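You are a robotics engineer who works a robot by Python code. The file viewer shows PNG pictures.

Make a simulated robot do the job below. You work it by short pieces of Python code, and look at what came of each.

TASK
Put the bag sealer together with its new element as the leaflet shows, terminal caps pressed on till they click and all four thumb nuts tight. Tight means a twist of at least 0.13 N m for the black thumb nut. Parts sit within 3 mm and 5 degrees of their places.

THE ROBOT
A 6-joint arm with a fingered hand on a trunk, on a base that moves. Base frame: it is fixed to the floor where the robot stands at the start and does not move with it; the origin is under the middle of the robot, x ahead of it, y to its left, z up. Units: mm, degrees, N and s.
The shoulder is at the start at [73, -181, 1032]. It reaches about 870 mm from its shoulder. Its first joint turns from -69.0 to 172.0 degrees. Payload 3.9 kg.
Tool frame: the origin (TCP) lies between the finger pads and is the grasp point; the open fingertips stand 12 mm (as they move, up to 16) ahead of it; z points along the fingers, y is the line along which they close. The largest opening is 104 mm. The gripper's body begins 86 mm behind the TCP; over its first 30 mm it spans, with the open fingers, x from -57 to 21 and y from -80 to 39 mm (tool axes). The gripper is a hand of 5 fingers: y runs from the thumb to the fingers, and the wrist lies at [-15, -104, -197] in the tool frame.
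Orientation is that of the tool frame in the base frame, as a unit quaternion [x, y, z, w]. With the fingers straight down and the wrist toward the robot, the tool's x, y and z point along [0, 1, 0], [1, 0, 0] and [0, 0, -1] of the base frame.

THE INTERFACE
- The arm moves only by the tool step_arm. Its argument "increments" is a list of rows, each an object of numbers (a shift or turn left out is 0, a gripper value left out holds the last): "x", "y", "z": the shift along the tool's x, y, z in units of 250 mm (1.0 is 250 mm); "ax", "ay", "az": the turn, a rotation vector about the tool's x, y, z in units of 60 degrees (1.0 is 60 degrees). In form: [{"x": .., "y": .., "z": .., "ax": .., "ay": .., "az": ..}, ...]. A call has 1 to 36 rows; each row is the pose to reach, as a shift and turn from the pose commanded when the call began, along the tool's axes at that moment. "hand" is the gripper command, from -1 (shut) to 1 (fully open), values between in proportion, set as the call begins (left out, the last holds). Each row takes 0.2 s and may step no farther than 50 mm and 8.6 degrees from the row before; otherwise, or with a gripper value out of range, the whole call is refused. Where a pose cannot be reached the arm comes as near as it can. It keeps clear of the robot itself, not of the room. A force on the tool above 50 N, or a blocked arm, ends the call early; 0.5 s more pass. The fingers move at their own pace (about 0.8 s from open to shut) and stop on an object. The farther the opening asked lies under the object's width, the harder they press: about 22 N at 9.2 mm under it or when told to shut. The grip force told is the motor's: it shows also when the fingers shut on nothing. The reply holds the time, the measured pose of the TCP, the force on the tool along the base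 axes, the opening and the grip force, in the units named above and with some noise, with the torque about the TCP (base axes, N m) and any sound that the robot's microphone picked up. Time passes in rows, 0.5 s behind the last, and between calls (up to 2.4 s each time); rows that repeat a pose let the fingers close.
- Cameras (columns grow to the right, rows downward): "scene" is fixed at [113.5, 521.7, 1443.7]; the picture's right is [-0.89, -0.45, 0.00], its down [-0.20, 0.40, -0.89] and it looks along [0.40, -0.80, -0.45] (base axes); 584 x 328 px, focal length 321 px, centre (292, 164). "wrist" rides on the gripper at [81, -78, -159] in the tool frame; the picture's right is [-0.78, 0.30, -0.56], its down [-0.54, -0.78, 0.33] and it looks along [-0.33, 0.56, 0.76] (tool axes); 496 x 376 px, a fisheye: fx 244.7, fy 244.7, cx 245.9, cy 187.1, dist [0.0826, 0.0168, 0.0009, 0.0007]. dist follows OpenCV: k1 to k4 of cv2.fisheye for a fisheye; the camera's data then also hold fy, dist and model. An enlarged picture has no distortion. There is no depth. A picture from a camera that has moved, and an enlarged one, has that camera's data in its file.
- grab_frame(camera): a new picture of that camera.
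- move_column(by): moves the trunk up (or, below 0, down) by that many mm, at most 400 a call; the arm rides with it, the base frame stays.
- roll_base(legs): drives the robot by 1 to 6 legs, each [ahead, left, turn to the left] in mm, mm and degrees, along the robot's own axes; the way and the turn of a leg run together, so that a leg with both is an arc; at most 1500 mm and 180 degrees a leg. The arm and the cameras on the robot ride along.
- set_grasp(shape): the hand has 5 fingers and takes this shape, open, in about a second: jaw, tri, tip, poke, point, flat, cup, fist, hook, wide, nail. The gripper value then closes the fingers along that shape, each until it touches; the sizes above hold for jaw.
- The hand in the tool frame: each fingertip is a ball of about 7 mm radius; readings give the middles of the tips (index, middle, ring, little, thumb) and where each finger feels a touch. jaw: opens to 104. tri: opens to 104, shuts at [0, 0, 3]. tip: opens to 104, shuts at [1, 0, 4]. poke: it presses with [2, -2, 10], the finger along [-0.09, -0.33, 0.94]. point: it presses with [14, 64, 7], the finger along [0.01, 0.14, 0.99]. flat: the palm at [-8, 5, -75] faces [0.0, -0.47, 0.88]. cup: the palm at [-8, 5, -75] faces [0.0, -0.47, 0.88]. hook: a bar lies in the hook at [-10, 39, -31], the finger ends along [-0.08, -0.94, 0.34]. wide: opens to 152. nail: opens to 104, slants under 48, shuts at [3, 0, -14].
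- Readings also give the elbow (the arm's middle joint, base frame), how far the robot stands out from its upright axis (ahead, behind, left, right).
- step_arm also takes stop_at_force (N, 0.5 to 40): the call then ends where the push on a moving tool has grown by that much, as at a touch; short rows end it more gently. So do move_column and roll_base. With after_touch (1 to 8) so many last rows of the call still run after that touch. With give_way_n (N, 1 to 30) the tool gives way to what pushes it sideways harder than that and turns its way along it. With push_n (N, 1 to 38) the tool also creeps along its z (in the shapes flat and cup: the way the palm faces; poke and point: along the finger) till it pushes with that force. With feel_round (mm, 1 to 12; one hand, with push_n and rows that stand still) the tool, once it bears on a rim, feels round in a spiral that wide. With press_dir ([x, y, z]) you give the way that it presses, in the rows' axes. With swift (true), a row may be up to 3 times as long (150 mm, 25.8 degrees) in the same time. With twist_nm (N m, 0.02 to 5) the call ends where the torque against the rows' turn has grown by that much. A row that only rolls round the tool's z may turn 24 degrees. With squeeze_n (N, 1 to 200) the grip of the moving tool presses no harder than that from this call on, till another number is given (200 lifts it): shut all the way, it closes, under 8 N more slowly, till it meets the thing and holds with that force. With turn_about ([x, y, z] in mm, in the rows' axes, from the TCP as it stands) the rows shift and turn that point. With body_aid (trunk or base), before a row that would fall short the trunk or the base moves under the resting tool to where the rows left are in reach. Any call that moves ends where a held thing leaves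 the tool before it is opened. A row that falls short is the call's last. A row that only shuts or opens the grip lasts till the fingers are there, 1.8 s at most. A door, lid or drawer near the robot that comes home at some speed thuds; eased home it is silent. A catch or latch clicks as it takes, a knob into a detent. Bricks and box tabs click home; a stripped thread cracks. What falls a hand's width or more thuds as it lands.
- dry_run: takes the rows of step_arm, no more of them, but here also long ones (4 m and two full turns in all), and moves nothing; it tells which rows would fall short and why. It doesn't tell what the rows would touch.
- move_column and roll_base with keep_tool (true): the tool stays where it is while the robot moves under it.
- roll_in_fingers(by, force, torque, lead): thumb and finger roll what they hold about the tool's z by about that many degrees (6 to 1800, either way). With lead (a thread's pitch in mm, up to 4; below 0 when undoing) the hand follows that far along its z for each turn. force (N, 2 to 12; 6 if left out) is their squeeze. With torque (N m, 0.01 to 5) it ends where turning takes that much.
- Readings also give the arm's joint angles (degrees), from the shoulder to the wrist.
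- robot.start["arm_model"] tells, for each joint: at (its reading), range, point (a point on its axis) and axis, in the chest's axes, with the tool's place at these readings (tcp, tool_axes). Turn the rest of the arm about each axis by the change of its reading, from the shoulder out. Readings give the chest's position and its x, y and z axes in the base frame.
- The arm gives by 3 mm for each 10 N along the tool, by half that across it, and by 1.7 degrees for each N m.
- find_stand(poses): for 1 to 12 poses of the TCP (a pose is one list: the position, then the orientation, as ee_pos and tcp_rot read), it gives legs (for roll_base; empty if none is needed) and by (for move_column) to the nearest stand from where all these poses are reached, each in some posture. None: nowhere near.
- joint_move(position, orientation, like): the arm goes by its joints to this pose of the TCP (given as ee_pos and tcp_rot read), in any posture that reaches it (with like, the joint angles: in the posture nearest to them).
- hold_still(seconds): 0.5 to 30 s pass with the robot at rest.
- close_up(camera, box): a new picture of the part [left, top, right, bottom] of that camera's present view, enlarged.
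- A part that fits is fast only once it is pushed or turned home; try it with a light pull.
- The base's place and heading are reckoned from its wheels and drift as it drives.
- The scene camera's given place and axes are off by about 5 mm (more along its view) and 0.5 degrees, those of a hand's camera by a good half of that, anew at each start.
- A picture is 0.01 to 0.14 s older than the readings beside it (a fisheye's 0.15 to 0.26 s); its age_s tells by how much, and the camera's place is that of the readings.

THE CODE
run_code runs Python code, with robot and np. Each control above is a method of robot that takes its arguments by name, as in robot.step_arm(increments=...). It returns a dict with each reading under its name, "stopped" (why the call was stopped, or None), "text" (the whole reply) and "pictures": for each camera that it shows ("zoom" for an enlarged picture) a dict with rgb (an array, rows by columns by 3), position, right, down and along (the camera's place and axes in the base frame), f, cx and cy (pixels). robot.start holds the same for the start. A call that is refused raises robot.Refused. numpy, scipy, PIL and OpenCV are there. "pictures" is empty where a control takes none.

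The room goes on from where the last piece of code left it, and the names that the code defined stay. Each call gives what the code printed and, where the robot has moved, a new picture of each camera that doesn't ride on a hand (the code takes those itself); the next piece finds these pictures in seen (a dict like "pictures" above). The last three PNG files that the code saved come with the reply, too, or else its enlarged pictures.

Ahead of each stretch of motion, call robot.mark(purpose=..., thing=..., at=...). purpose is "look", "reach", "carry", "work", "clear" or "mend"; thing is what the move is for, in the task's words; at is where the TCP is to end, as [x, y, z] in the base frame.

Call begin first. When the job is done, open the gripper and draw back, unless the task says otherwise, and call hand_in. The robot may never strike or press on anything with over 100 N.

Request:
begin()

```text
The code runs in /workdir/runs/start0.
time_s: 0.0
ee_pos: [298.3, -581.3, 1166.6]
tcp_rot: [0.707, 0.707, 0.001, 0.0]
wrist_force: [0.2, 0.5, -0.4]
torque: [0.0, -0.01, -0.03]
width: 103.5
gripper_force: 0.0
shape: jaw
fingertips: [[5.3, 58.2, 3.5], [-11.8, 58.8, 3.5], [-27.9, 58.9, -0.3], [-42.8, 57.2, -19.8], [-0.1, -58.3, 2.2]]
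joint angles: [60.8, 112.3, 0.0, 87.1, 111.6, -100.9, -2.8]
elbow: [3.3, -488.5, 1141.6]
trunk travel left (down, up): [-151.0, 306.0]
robot x, y, heading: [-0.4, 1.3, 0.2]
stands out: [375.0, 284.0, 284.0, 644.0]
chest position: [34.5, -4.4, 1039.4]
chest axes: [[0.9703, 0.0011, -0.242], [0.0, 1.0, 0.0044], [0.242, -0.0042, 0.9703]]
at 0 s; pictures: scene
```

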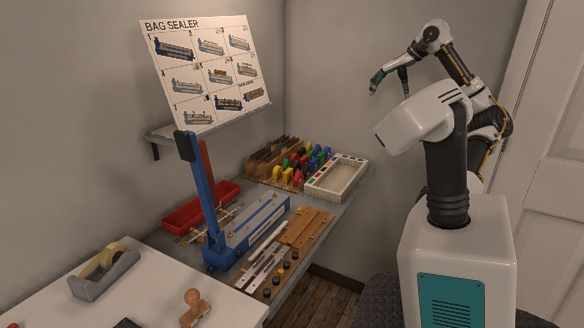

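```python
import json
from PIL import Image
print({k:v for k,v in robot.start.items() if k not in('pictures','text')})
def save(p,name):
    Image.fromarray(np.asarray(p['rgb']).astype(np.uint8)).save(name)
r=robot.close_up(camera='scene',box=[130,5,280,140]); print(r['pictures'].keys(), r['pictures']['zoom']['rgb'].shape); save(r['pictures']['zoom'],'leaf.png')
r=robot.close_up(camera='scene',box=[150,170,350,310]); save(r['pictures']['zoom'],'bench.png')
r=robot.grab_frame(camera='wrist'); save(r['pictures']['wrist'],'w.png')
print(r['text'])
```

```text
{'stopped': None, 'time_s': 0.0, 'ee_pos': [298.3, -581.3, 1166.6], 'tcp_rot': [0.707, 0.707, 0.001, 0.0], 'wrist_force': [0.2, 0.5, -0.4], 'torque': [0.0, -0.01, -0.03], 'width': 103.5, 'gripper_force': 0.0, 'shape': 'jaw', 'fingertips': [[5.3, 58.2, 3.5], [-11.8, 58.8, 3.5], [-27.9, 58.9, -0.3], [-42.8, 57.2, -19.8], [-0.1, -58.3, 2.2]], 'joint angles': [60.8, 112.3, 0.0, 87.1, 111.6, -100.9, -2.8], 'elbow': [3.3, -488.5, 1141.6], 'trunk travel left (down, up)': [-151.0, 306.0], 'robot x, y, heading': [-0.4, 1.3, 0.2], 'stands out': [375.0, 284.0, 284.0, 644.0], 'chest position': [34.5, -4.4, 1039.4], 'chest axes': [[0.9703, 0.0011, -0.242], [0.0, 1.0, 0.0044], [0.242, -0.0042, 0.9703]], 'arm_model': {'at': [60.76, 112.26, 0.0, 87.15, 111.63, -100.87, -2.84], 'range': [[-66.0, 170.0], [-23.0, 147.0], [0.0, 0.0], [2.0, 144.0], [-164.0, 164.0], [-115.0, 115.0], [-172.0, 172.0]], 'point': [[38.8, -107.1, 1.3], [38.7, -176.8, 1.6], [5.8, -268.6, 20.4], [-56.5, -482.6, 90.2], [-21.5, -514.3, 180.0], [73.4, -584.8, 359.7], [116.2, -585.2, 325.1]], 'axis': [[-0.0011, -1.0, 0.0042], [-0.4877, -0.0032, -0.873], [0.0, 0.0, 0.0], [-0.8075, 0.3816, 0.4497], [0.4706, -0.0428, 0.8813], [-0.0329, -0.999, -0.031], [0.7772, -0.0061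, -0.6292]], 'slides': [False, False, False, False, False, False, False], 'tcp': [222.5, -571.3, 193.5], 'tool_axes': [[0.0018, 1.0, -0.0075], [0.9703, 0.0001, 0.242], [0.242, -0.0077, -0.9702]]}}
dict_keys(['zoom']) (328, 584, 3)
taken
at 0 s; pictures: leaf.png, bench.png, w.png
```

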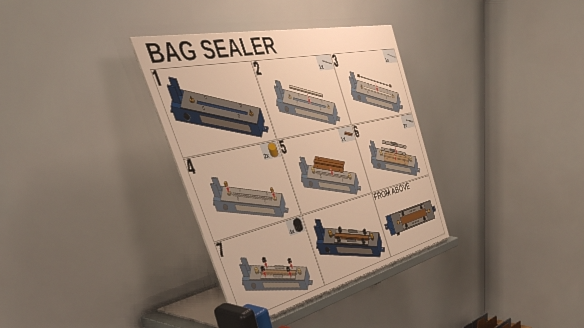

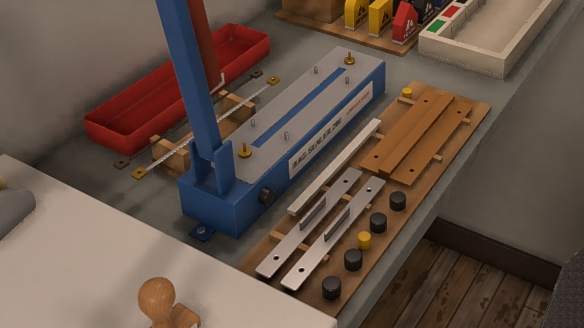

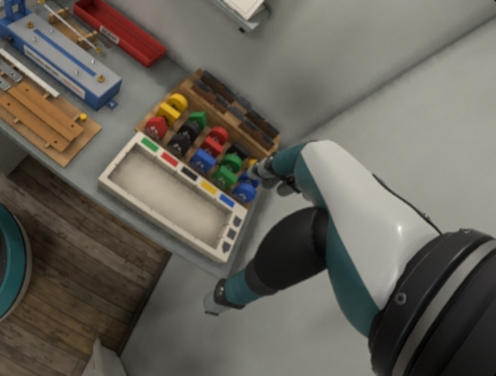

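```python
def zoom(cam,box,name=None,up=1):
    r=robot.close_up(camera=cam,box=box); p=r['pictures']['zoom']
    if name:
        im=Image.fromarray(np.asarray(p['rgb']).astype(np.uint8))
        if up!=1: im=im.resize((int(im.width*up),int(im.height*up)),Image.LANCZOS)
        im.save(name)
    return p
zoom('scene',[145,22,235,72],'l1.png',2)
zoom('scene',[160,55,250,105],'l2.png',2)
zoom('scene',[175,80,275,135],'l3.png',2)
```

```text
at 0 s; pictures: l1.png, l2.png, l3.png
```

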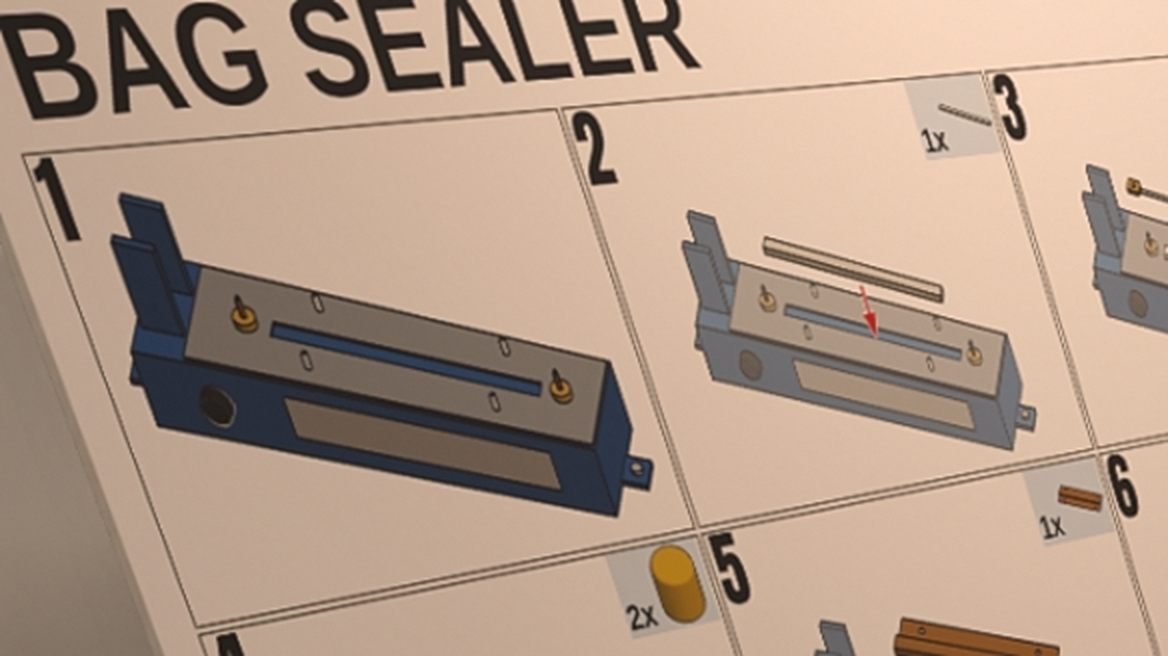

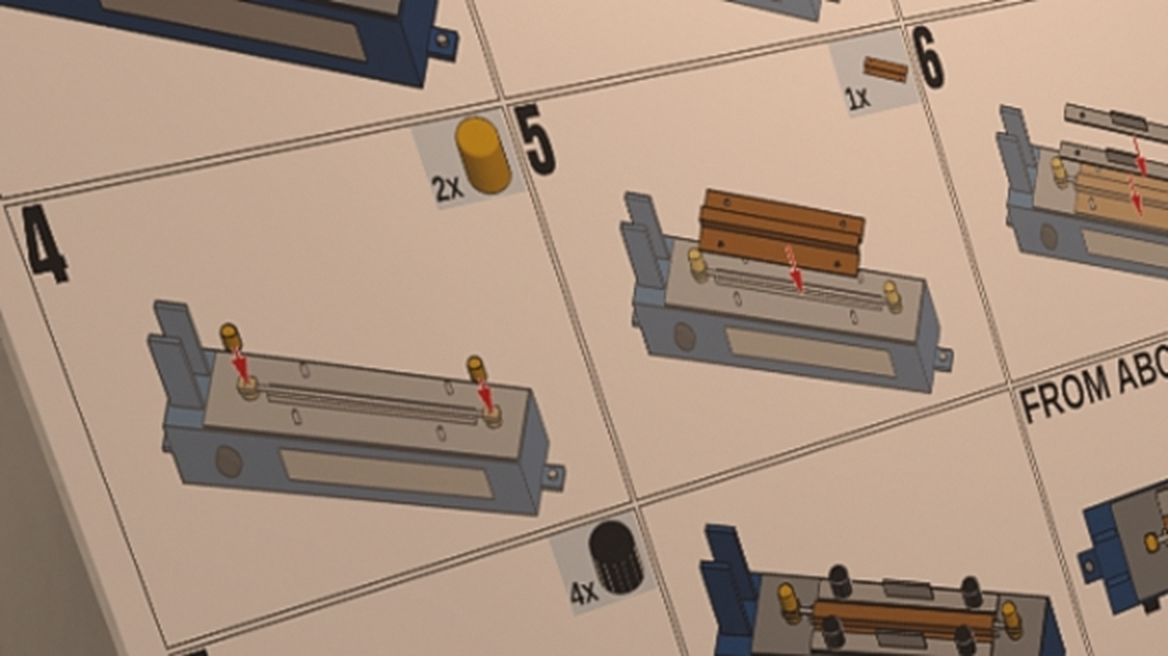

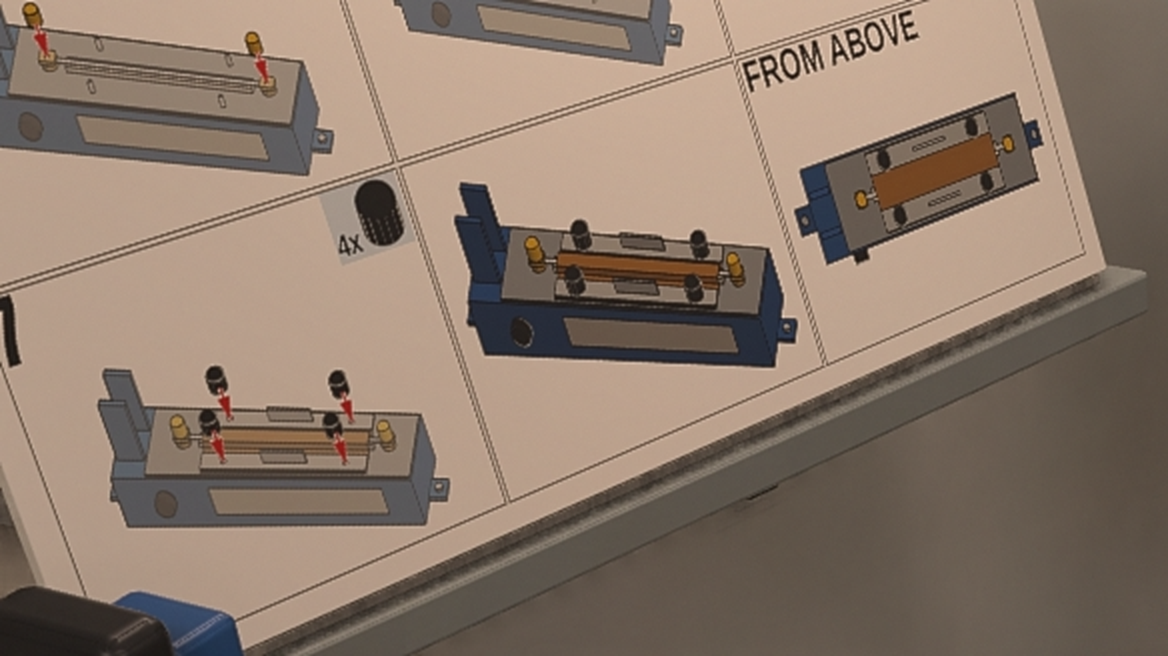

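```python
zoom('scene',[205,24,275,64],'l1.png',2)
zoom('scene',[205,50,275,90],'l2.png',2)
zoom('scene',[155,175,260,250],'l3.png',2)
```

```text
at 0 s; pictures: l1.png, l2.png, l3.png
```

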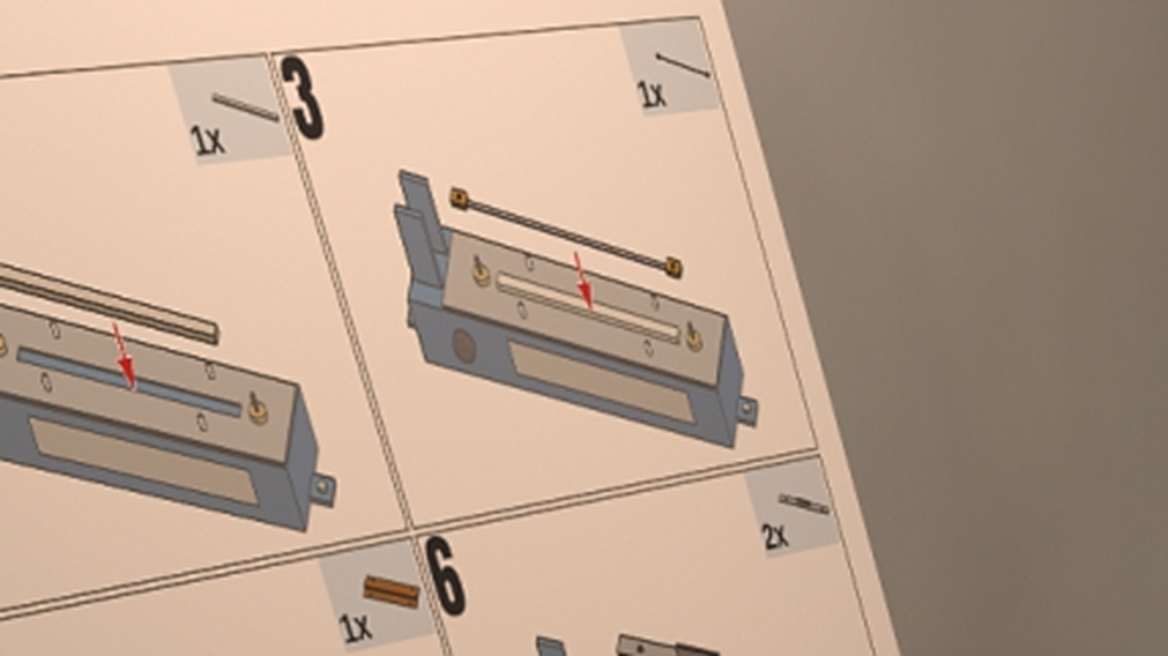

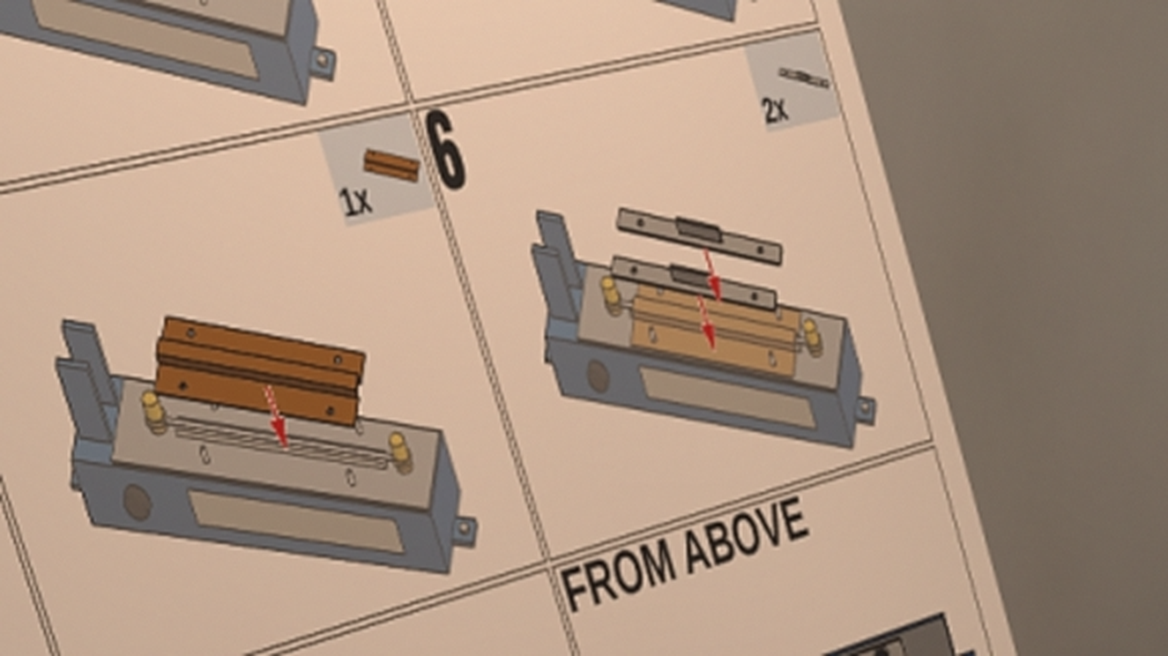

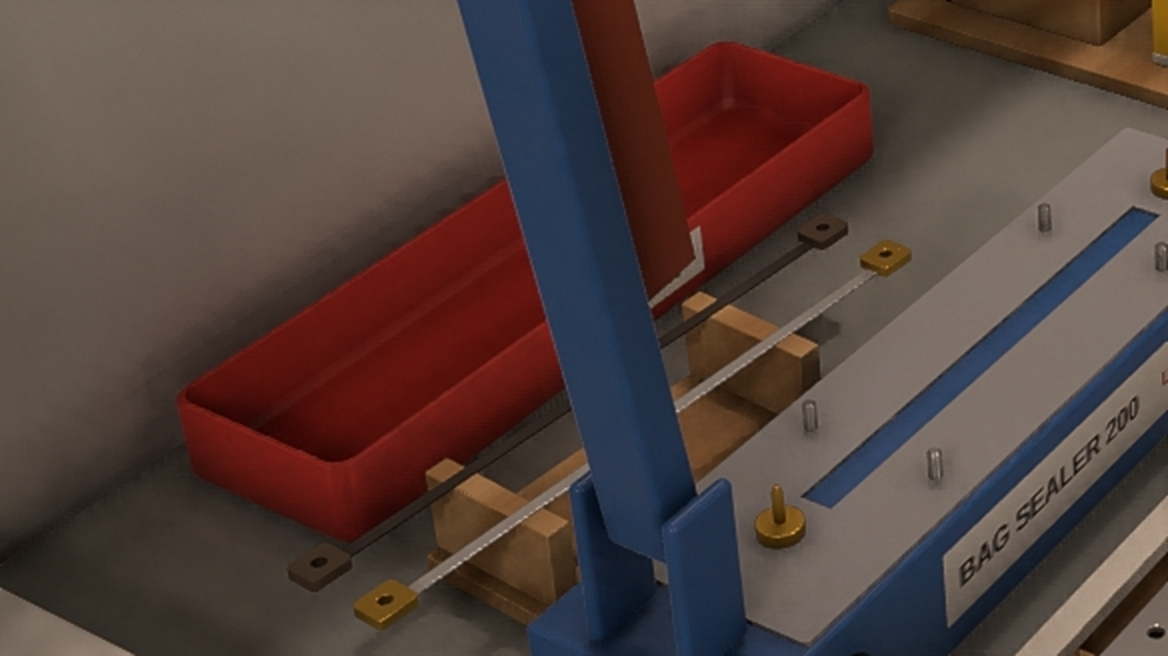

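```python
zoom('scene',[200,185,305,260],'l1.png',2)
zoom('scene',[225,235,325,305],'l2.png',2)
zoom('scene',[255,200,345,260],'l3.png',2)
```

```text
at 0 s; pictures: l1.png, l2.png, l3.png
```

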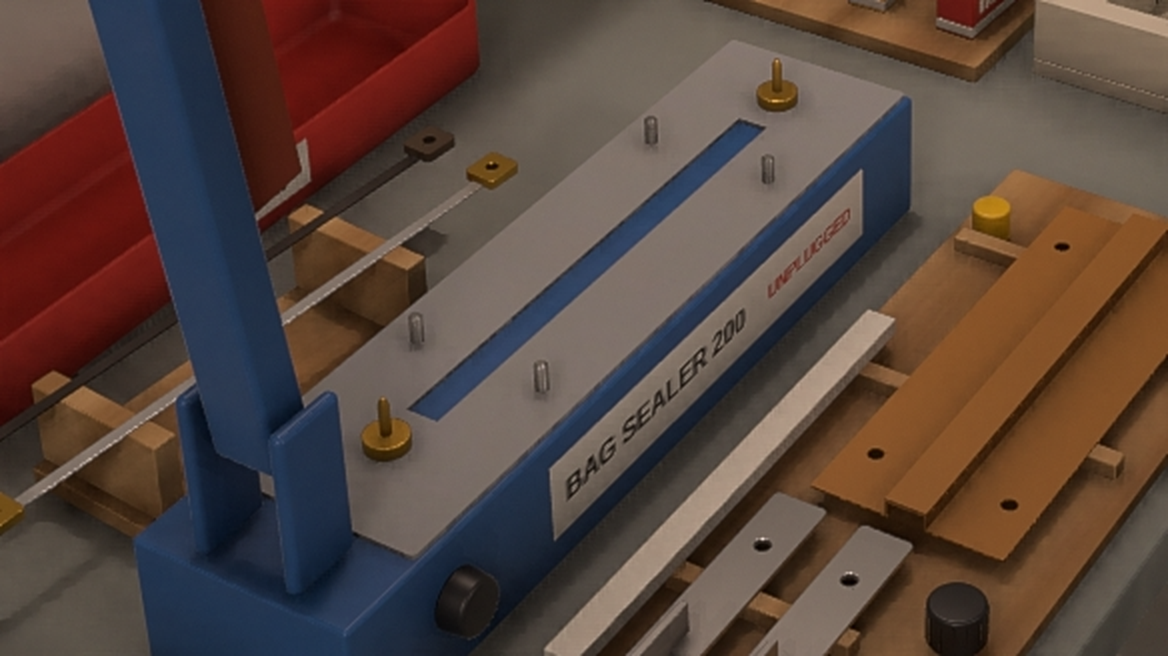

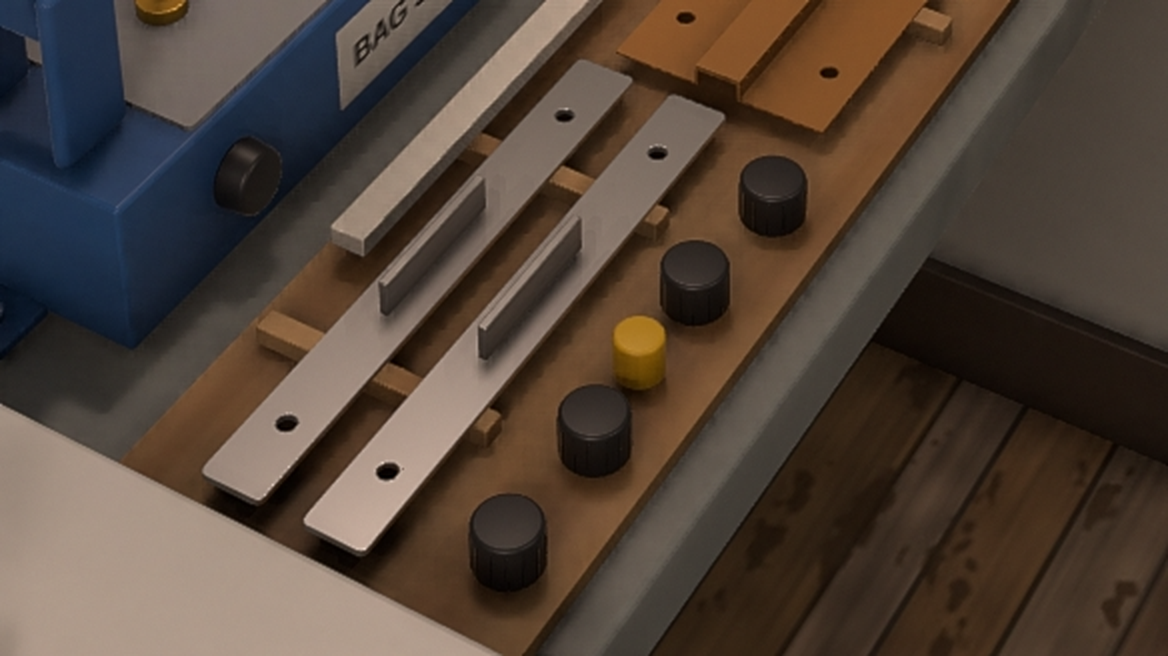

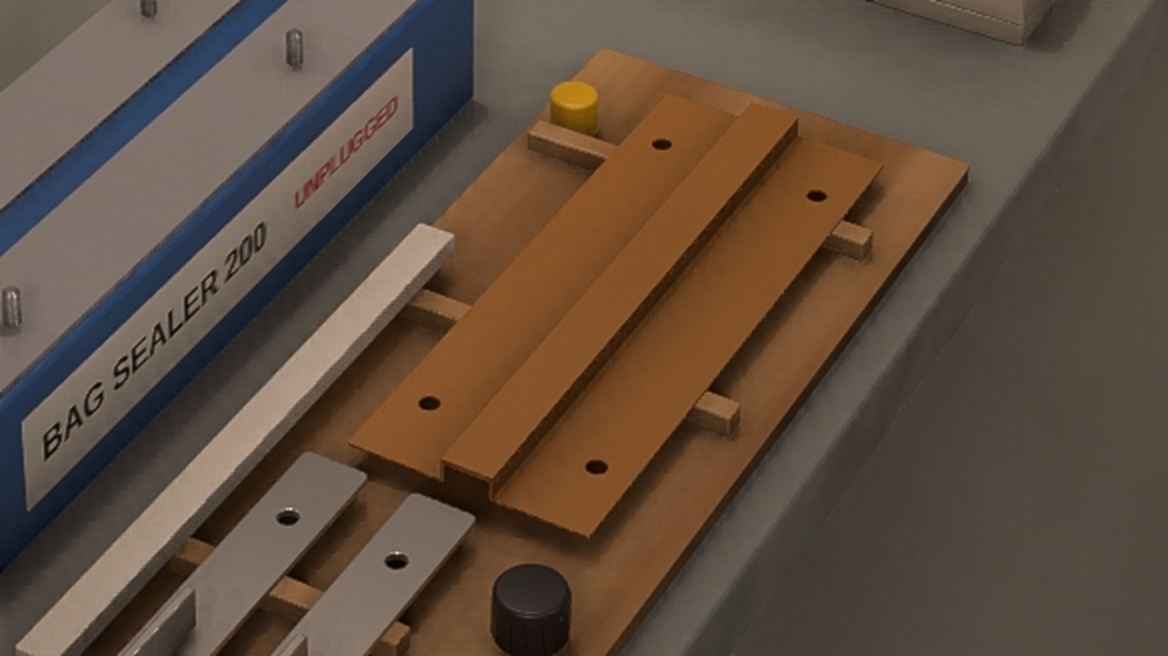

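```python
p=zoom('wrist',[0,0,130,110],'l1.png',2); print({k:v for k,v in p.items() if k!='rgb'}); pw1=p
p=zoom('wrist',[0,50,120,180],'l2.png',2); print({k:v for k,v in p.items() if k!='rgb'}); pw2=p
p=zoom('wrist',[60,0,180,90],'l3.png',2); print({k:v for k,v in p.items() if k!='rgb'}); pw3=p
print({k:v for k,v in robot.start['pictures']['scene'].items() if k!='rgb'})
```

```text
{'position': array([ 221.5, -501.3, 1327.6]), 'right': array([ 0.2957, -0.7771,  0.5556]), 'down': array([-0.7778, -0.5335, -0.3322]), 'along': array([ 0.5546, -0.3339, -0.7622]), 'f': 446.9, 'cx': 726.0, 'cy': 600.7, 'age_s': 0.191}
{'position': array([ 221.5, -501.3, 1327.6]), 'right': array([ 0.2957, -0.7771,  0.5556]), 'down': array([-0.7778, -0.5335, -0.3322]), 'along': array([ 0.5546, -0.3339, -0.7622]), 'f': 536.2, 'cx': 791.1, 'cy': 476.7, 'age_s': 0.191}
{'position': array([ 221.5, -501.3, 1327.6]), 'right': array([ 0.2957, -0.7771,  0.5556]), 'down': array([-0.7778, -0.5335, -0.3322]), 'along': array([ 0.5546, -0.3339, -0.7622]), 'f': 642.9, 'cx': 679.4, 'cy': 725.1, 'age_s': 0.191}
{'position': array([ 113.5,  521.7, 1443.7]), 'right': array([-0.8939, -0.4483,  0.    ]), 'down': array([-0.2022,  0.4031, -0.8925]), 'along': array([ 0.4001, -0.7978, -0.4509]), 'f': 320.7, 'cx': 292.0, 'cy': 164.0, 'age_s': 0.038}
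at 0 s; pictures: l1.png, l2.png, l3.png
```

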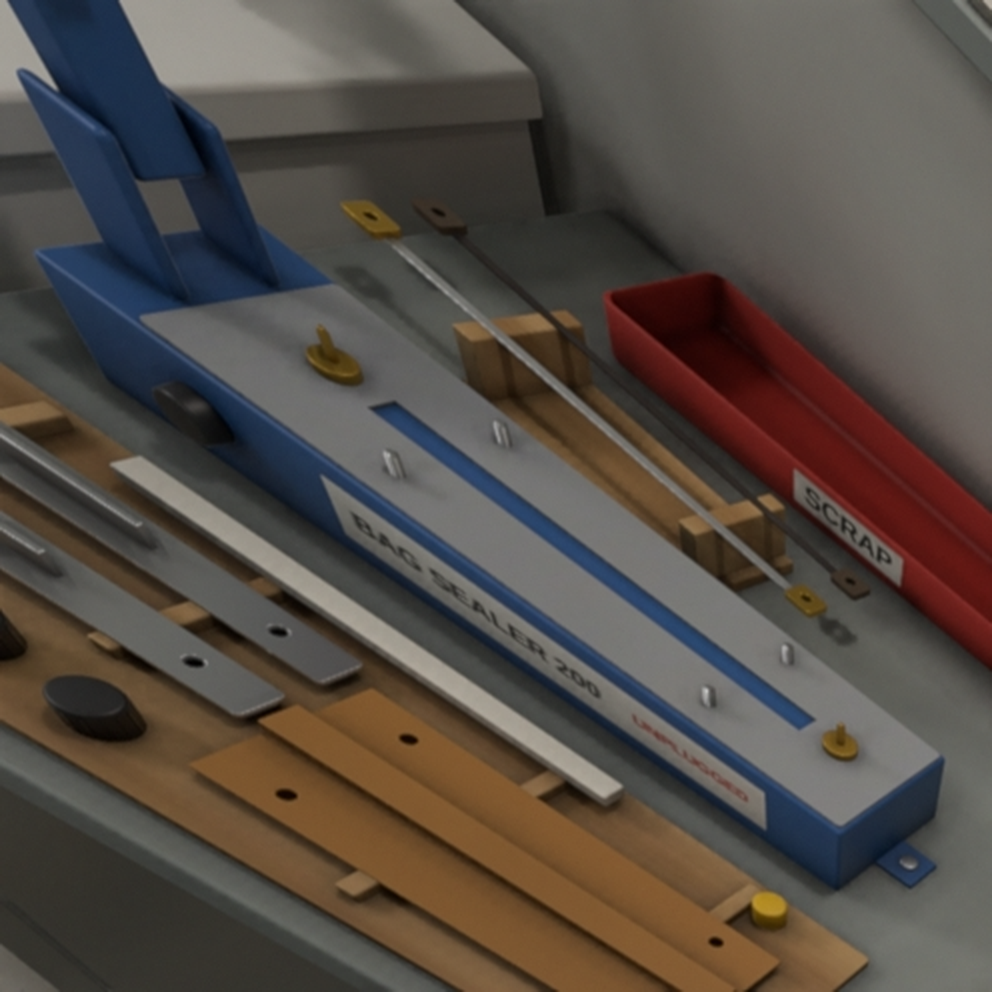

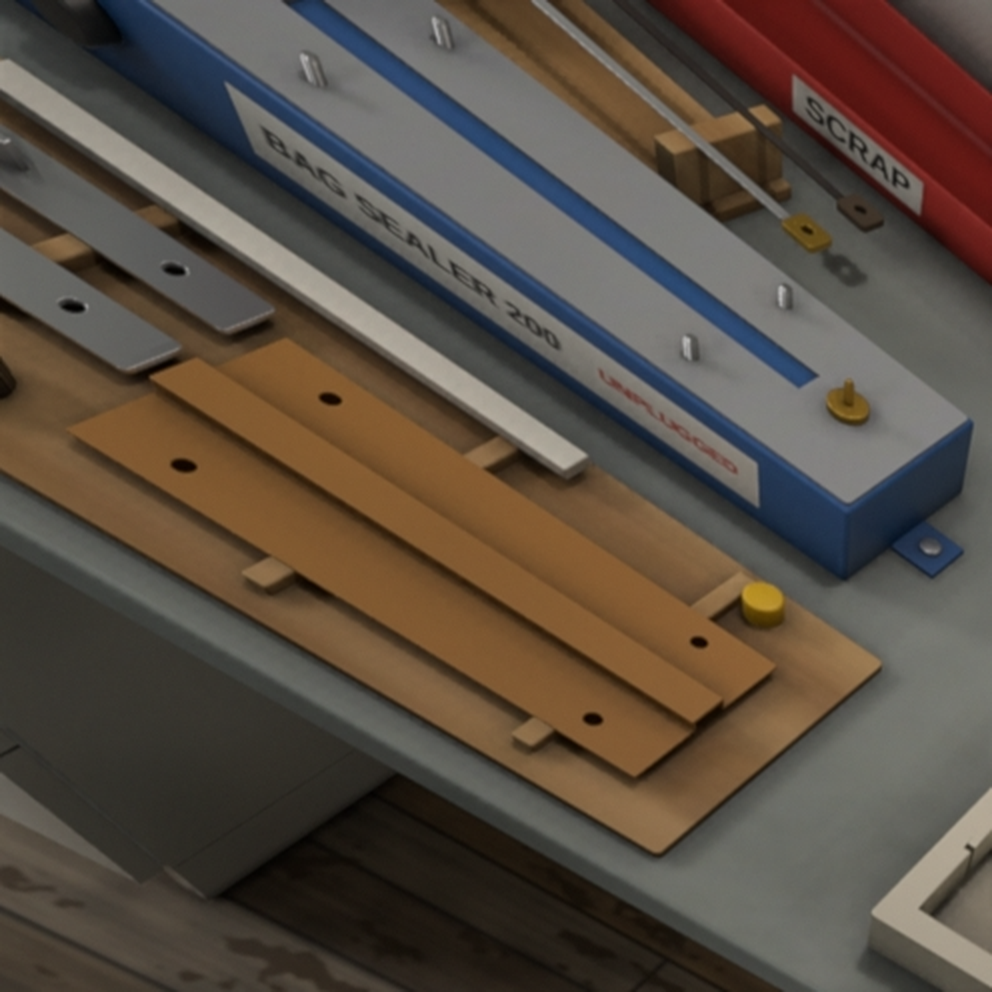

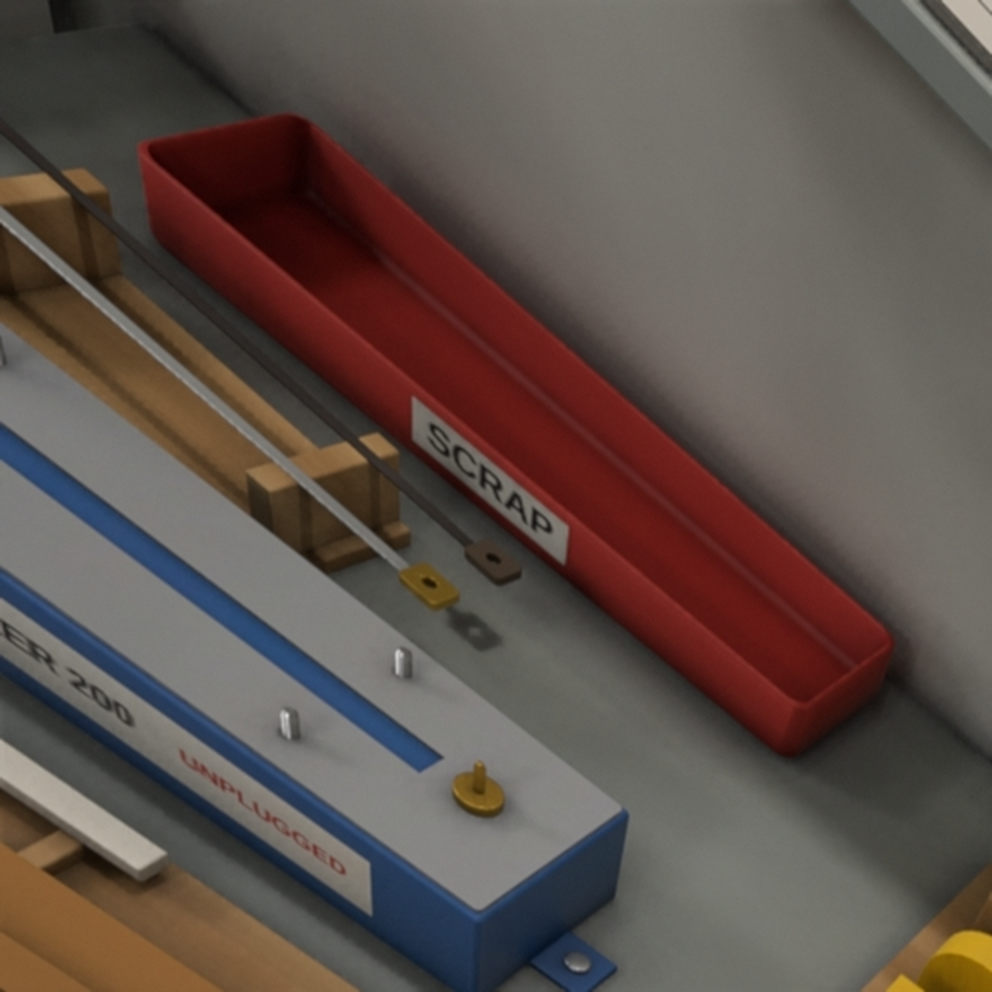

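```python
from scipy.spatial.transform import Rotation as Rot
import cv2
A=zoom('scene',[200,185,305,260]);B=zoom('scene',[225,235,325,305]);C=zoom('scene',[255,200,345,260]);D=zoom('scene',[155,175,260,250])
def ray(p,u,v,s=1):
    u=(u+0.5)/s-0.5 if s!=1 else u; v=(v+0.5)/s-0.5 if s!=1 else v
    d=np.array(p['right'])*(u-p['cx'])/p['f']+np.array(p['down'])*(v-p['cy'])/p['f']+np.array(p['along'])
    return np.array(p['position'],float),d/np.linalg.norm(d)
def tri(*rays):
    M=np.zeros((3,3));b=np.zeros(3)
    for o,d in rays:
        P=np.eye(3)-np.outer(d,d);M+=P;b+=P@o
    x=np.linalg.solve(M,b)
    return x,[float(np.linalg.norm(np.cross(x-o,d))) for o,d in rays]
def onz(r,z):
    o,d=r;return o+d*(z-o[2])/d[2]
def proj(p,X):
    d=np.array(X,float)-p['position'];z=d@p['along']
    return np.array([p['cx']+p['f']*(d@p['right'])/z,p['cy']+p['f']*(d@p['down'])/z])
np.set_printoptions(precision=1,suppress=True,linewidth=160)
pts={
'pinL top':((A,383,399),(pw1,321,326)),
'pinR top':((A,776,60),(pw1,841,724)),
'stud L far top':((A,416,315),(pw1,498,423)),
'stud L near top':((A,541,364),(pw1,390,453)),
'stud R far top':((A,651,119),(pw1,787,646)),
'stud R near top':((A,768,158),(pw1,708,688)),
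'groove L far':((A,409,409),(pw1,395,402)),
'groove L near':((A,437,420),(pw1,369,407)),
'groove R far':((A,740,120),(pw1,815,719)),
'groove R near':((A,766,128),(pw1,800,729)),
'plate L near':((A,414,556),(pw1,140,317)),
'plate R near':((A,906,94),(pw1,838,824)),
'plate R far':((A,733,40),(pw1,940,755)),
'el R':((D,885,254),(pw1,805,597)),
'el L':((D,385,600),(pw1,370,215)),
'old R':((D,822,227),(pw1,850,580)),
'old L':((D,318,562),(pw1,439,212)),
'cov L far':((C,429,403),(pw2,330,398)),
'cov L near':((C,596,467),(pw2,183,465)),
'cov R far':((C,661,144),(pw2,699,642)),
'cov R near':((C,816,196),(pw2,593,719)),
'strip1 R':((C,288,517),(pw2,174,269)),
'strip2 R':((C,396,561),(pw2,72,306)),
'capR top':((C,574,95),(pw2,763,598)),
'nut4 top':((C,531,590),(pw1,87,697)),
'bar R far':((C,423,224),(pw2,588,457)),
'bar R near':((C,454,234),(pw2,565,470)),
'bar L far':((B,332,226),(pw1,136,457)),
'bar L near':((B,362,240),(pw1,111,464)),
'board R near':((C,969,166),(pw2,658,852)),
'board R far':((C,606,48),(pw2,881,662)),
'body bottom':((C,474,97),(pw2,845,578)),
}
P0={}
for k,(a,b) in pts.items():
    x,e=tri(ray(*a,2),ray(*b,2));P0[k]=x;print(k,x,np.round(e,1))
```

```text
pinL top [591.4 -38.8 876.4] [2.4 2.4]
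pinR top [ 580.4 -274.9  874.6] [1.4 1.4]
stud L far top [614.5 -88.  868. ] [1.7 1.7]
stud L near top [562.8 -85.4 867.4] [2. 2.]
stud R far top [ 608.2 -228.   867. ] [1.6 1.6]
stud R near top [ 556.3 -225.4  866.5] [1.7 1.7]
groove L far [596.4 -57.1 857.3] [2.1 2.1]
groove L near [584.8 -56.3 857.5] [2.2 2.2]
groove R far [ 587.  -257.   856.1] [1.9 1.9]
groove R near [ 575.6 -256.8  856. ] [2.1 2.1]
plate L near [553.6  -0.2 857.4] [2.5 2.5]
plate R near [ 538.5 -301.8  856.2] [2. 2.]
plate R far [ 618.6 -306.6  856. ] [1.5 1.5]
el R [ 662.9 -199.8  846.2] [1.8 1.8]
el L [692.4  34.5 847.5] [2.4 2.4]
old R [ 695.  -204.   846.6] [1.9 1.9]
old L [724.6  30.3 847.6] [2.3 2.3]
cov L far [ 472.9 -150.1  815. ] [1.7 1.7]
cov L near [ 420.7 -147.2  814.6] [1.6 1.6]
cov R far [ 465.8 -290.4  813.8] [1.2 1.2]
cov R near [ 413.6 -287.6  813.3] [1.2 1.2]
strip1 R [484.2 -91.6 816.4] [1.9 1.9]
strip2 R [451.  -89.8 816.1] [1.7 1.7]
capR top [ 497.4 -295.1  819.1] [1.1 1.1]
nut4 top [412.7 -90.9 821. ] [1.7 1.7]
bar R far [ 509.  -215.4  819.9] [1.8 1.8]
bar R near [ 498.2 -214.8  820.1] [1.4 1.4]
bar L far [517.4 -15.1 821.9] [1.5 1.5]
bar L near [507.5 -14.9 821.4] [2. 2.]
board R near [ 381.7 -334.2  804.5] [1.3 1.3]
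board R far [ 508.  -340.6  806.3] [1.6 1.6]
body bottom [ 537.7 -303.5  801.7] [2.5 2.5]
at 0 s; pictures: 018_zoom.png, 019_zoom.png, 020_zoom.png
```

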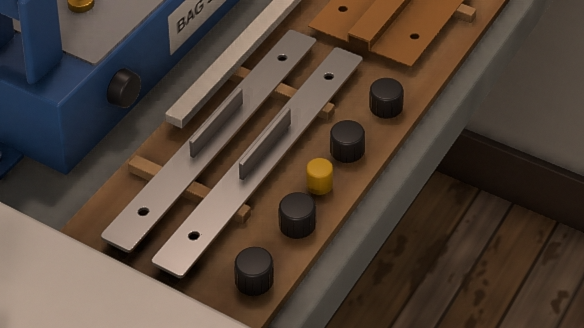

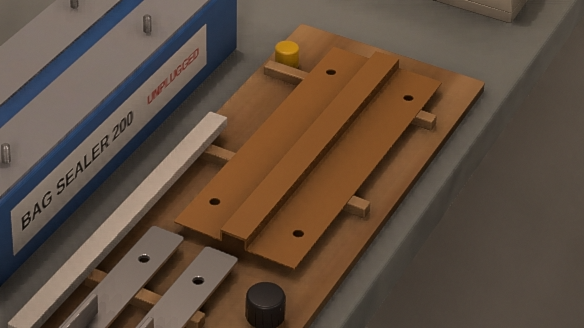

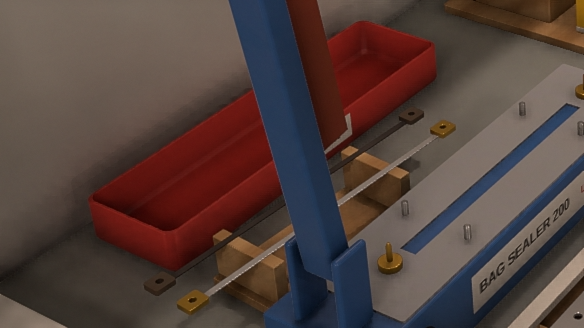

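```python
E=zoom('scene',[140,100,300,280],'l1.png',2)
F=zoom('scene',[355,20,455,110],'l2.png',2)
G=zoom('wrist',[190,120,350,330],'l3.png',2)
```

```text
at 0 s; pictures: l1.png, l2.png, l3.png
```

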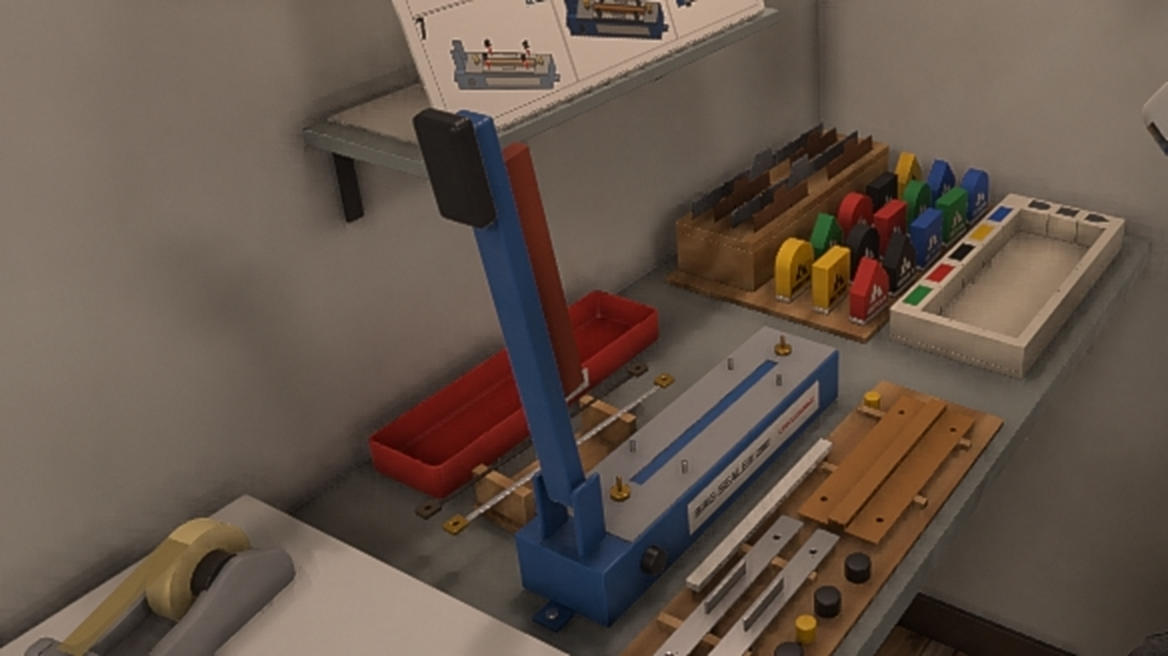

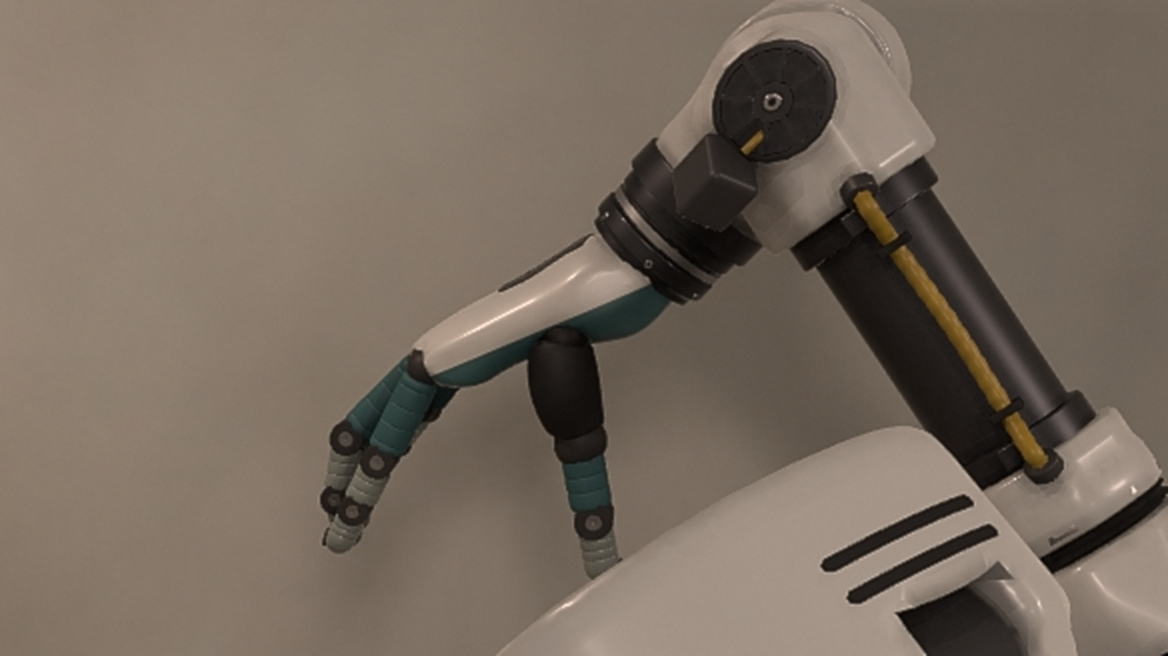

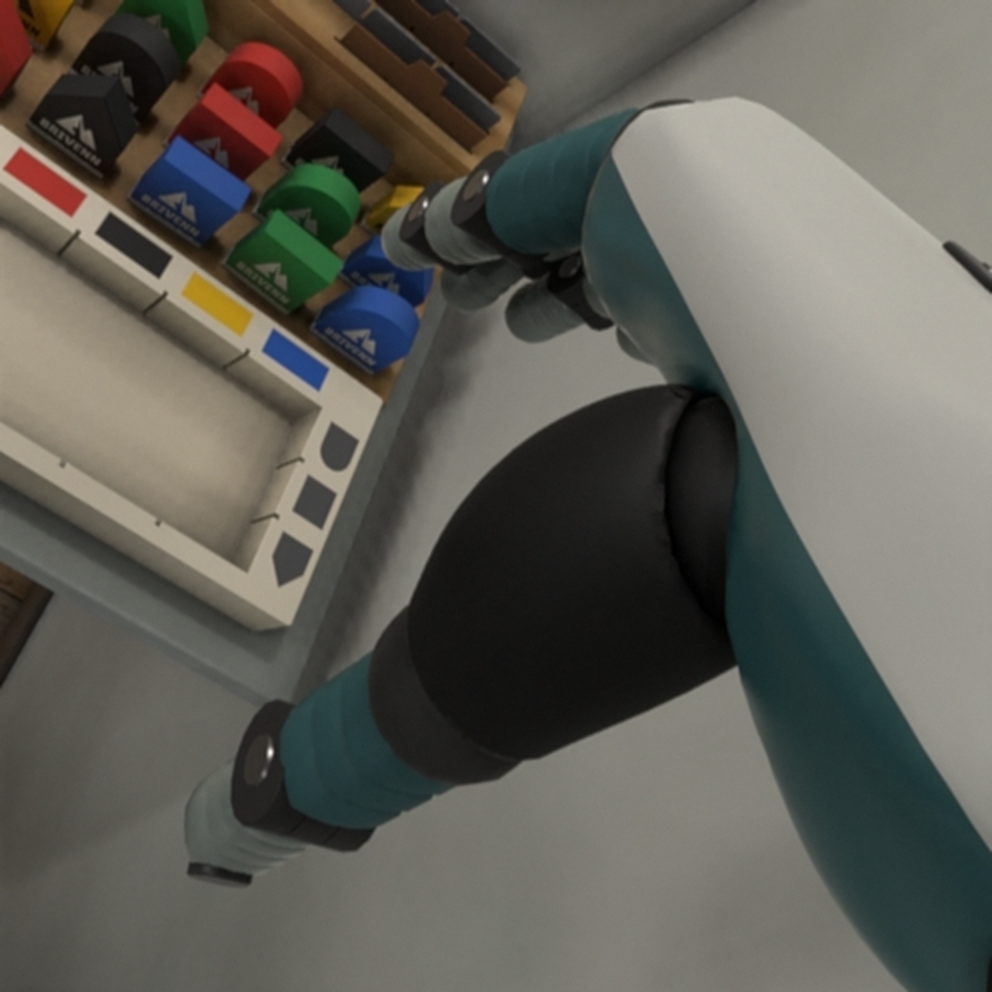

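```python
def onx(r,x):
    o,d=r;return o+d*(x-o[0])/d[0]
print('rubber top near',onx(ray(E,527,146,2),588),'rubber bottom',onx(ray(E,583,385,2),587))
print('lever top',onx(ray(E,494,120,2),585),'grip',onx(ray(E,462,125,2),582), 'lever low',onx(ray(E,584,480,2),582))
print('cheek top',tri(ray(A,334,395,2),ray(pw1,103,130,2)))
print('white table corner',tri(ray(E,247,495,2),ray(pw1,535,72,2)))
print('shelf corner',onz(ray(E,776,12,2),1100),onz(ray(E,776,12,2),1150))
for k,uv in dict(n1=(508,521),n2=(595,410),cap=(639,336),n3=(695,265),n4=(772,180)).items():
    print(k,onz(ray(B,*uv,2),821.5 if k!='cap' else 820.5))
for k,uv in dict(s1L=(287,423),s1R=(564,115),s2L=(387,471),s2R=(657,152)).items():
    print(k,onz(ray(B,*uv,2),816.8))
R0=Rot.from_quat(robot.start['tcp_rot']).as_matrix(); p0=np.array(robot.start['ee_pos'])
RD=np.array([[0,1,0],[1,0,0],[0,0,-1.]]).T
def Ryaw(deg): return Rot.from_euler('z',deg,degrees=True).as_matrix()@RD
def row(pc,Rc,p,R):
    d=Rc.T@(np.array(p,float)-pc)/250; w=np.degrees(Rot.from_matrix(Rc.T@R).as_rotvec())/60
    return dict(x=float(d[0]),y=float(d[1]),z=float(d[2]),ax=float(w[0]),ay=float(w[1]),az=float(w[2]))
for tgt in ([508,-115,900],[508,-115,818],[678,-83,846],[591,-39,880],[497,-295,815],[420,45,815],[420,-90,815],[443,-218,818]):
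    r=robot.dry_run(increments=[row(p0,R0,[450,-250,1000],Ryaw(-2.7)),row(p0,R0,tgt,Ryaw(-2.7))]); print(tgt,r['text'])
```

```text
rubber top near [ 588.    14.5 1167.6] rubber bottom [587.   -8.3 977.9]
lever top [ 585.    42.  1194.8] grip [ 582.    70.  1202.1] lever low [582.    8.4 907.7]
cheek top (array([574.4,   3.7, 915. ]), [3.1977518560502003, 3.197751856050352])
white table corner (array([856.8,  86.5, 853.8]), [3.31171957574442, 3.311719575744532])
shelf corner [ 714.8 -512.1 1100. ] [ 627.3 -361.7 1150. ]
n1 [416.   54.1 821.5]
n2 [414.1  11.5 821.5]
cap [416.7 -18.  820.5]
n3 [414.8 -48.1 821.5]
n4 [410.4 -88.9 821.5]
s1L [488.4  48.9 816.8]
s1R [482.  -90.4 816.8]
s2L [455.4  50.7 816.8]
s2R [448.9 -88.8 816.8]
[508, -115, 900] would fall short: row 1, 2 (row 1: joint 5 at its end (1 is at the shoulder); short by 342.0 mm and 2.0 degrees; no clear posture reaches the last pose from here; it does with the base 0.0 mm ahead and 100.0 to the left and the trunk moved by 150.0; it does with the tool turned by [30.0, -1.0, 0.0] degrees about the base axes; with body_aid the robot looks for a place from which the rows are in reach)
fingertips at the last pose, as now bent (base frame): [[566.0, -111.0, 899.0], [566.0, -128.0, 898.0], [565.0, -145.0, 902.0], [562.0, -160.0, 921.0], [448.0, -112.0, 900.0]]
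[508, -115, 818] would fall short: row 1, 2 (row 1: joint 5 at its end (1 is at the shoulder); short by 342.0 mm and 2.0 degrees; no clear posture reaches the last pose from here; it does with the base 0.0 mm ahead and 100.0 to the left; it does with the tool turned by [10.0, -11.0, 0.0] degrees about the base axes; with body_aid the robot looks for a place from which the rows are in reach)
fingertips at the last pose, as now bent (base frame): [[565.0, -111.0, 817.0], [566.0, -128.0, 816.0], [565.0, -145.0, 820.0], [562.0, -160.0, 839.0], [448.0, -112.0, 818.0]]
[678, -83, 846] would fall short: row 1, 2 (row 1: joint 5 at its end (1 is at the shoulder); short by 342.0 mm and 2.0 degrees; the last pose is in reach with the trunk moved by -50.0 mm; with body_aid the robot looks for a place from which the rows are in reach)
fingertips at the last pose, as now bent (base frame): [[735.0, -79.0, 845.0], [736.0, -96.0, 844.0], [735.0, -113.0, 848.0], [732.0, -128.0, 867.0], [618.0, -80.0, 846.0]]
[591, -39, 880] would fall short: row 1, 2 (row 1: joint 5 at its end (1 is at the shoulder); short by 342.0 mm and 2.0 degrees; no clear posture reaches the last pose from here; it does with the base 0.0 mm ahead and 100.0 to the left; with body_aid the robot looks for a place from which the rows are in reach)
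fingertips at the last pose, as now bent (base frame): [[649.0, -35.0, 879.0], [649.0, -52.0, 878.0], [648.0, -69.0, 882.0], [645.0, -84.0, 901.0], [531.0, -36.0, 880.0]]
[497, -295, 815] would fall short: row 1, 2 (row 1: joint 5 at its end (1 is at the shoulder); short by 342.0 mm and 2.0 degrees; another posture of the arm reaches the last pose; with body_aid the robot looks for a place from which the rows are in reach)
fingertips at the last pose, as now bent (base frame): [[554.0, -291.0, 815.0], [555.0, -308.0, 814.0], [554.0, -325.0, 818.0], [551.0, -340.0, 837.0], [437.0, -292.0, 816.0]]
[420, 45, 815] would fall short: row 1, 2 (row 1: joint 5 at its end (1 is at the shoulder); short by 342.0 mm and 2.0 degrees; no clear posture reaches the last pose from here; it does with the base 0.0 mm ahead and 300.0 to the left; with body_aid the robot looks for a place from which the rows are in reach)
fingertips at the last pose, as now bent (base frame): [[477.0, 49.0, 814.0], [478.0, 32.0, 813.0], [477.0, 15.0, 817.0], [474.0, 0.0, 836.0], [360.0, 48.0, 815.0]]
[420, -90, 815] would fall short: row 1, 2 (row 1: joint 5 at its end (1 is at the shoulder); short by 342.0 mm and 2.0 degrees; no clear posture reaches the last pose from here; it does with the base 0.0 mm ahead and 100.0 to the left; it does with the tool turned by [30.0, -1.0, 0.0] degrees about the base axes; with body_aid the robot looks for a place from which the rows are in reach)
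fingertips at the last pose, as now bent (base frame): [[477.0, -86.0, 814.0], [478.0, -103.0, 813.0], [477.0, -120.0, 817.0], [474.0, -135.0, 836.0], [360.0, -87.0, 816.0]]
[443, -218, 818] would fall short: row 1, 2 (row 1: joint 5 at its end (1 is at the shoulder); short by 342.0 mm and 2.0 degrees; another posture of the arm reaches the last pose; with body_aid the robot looks for a place from which the rows are in reach)
fingertips at the last pose, as now bent (base frame): [[500.0, -214.0, 818.0], [501.0, -231.0, 817.0], [500.0, -248.0, 821.0], [497.0, -263.0, 840.0], [383.0, -215.0, 819.0]]
at 0 s; pictures: scene
```

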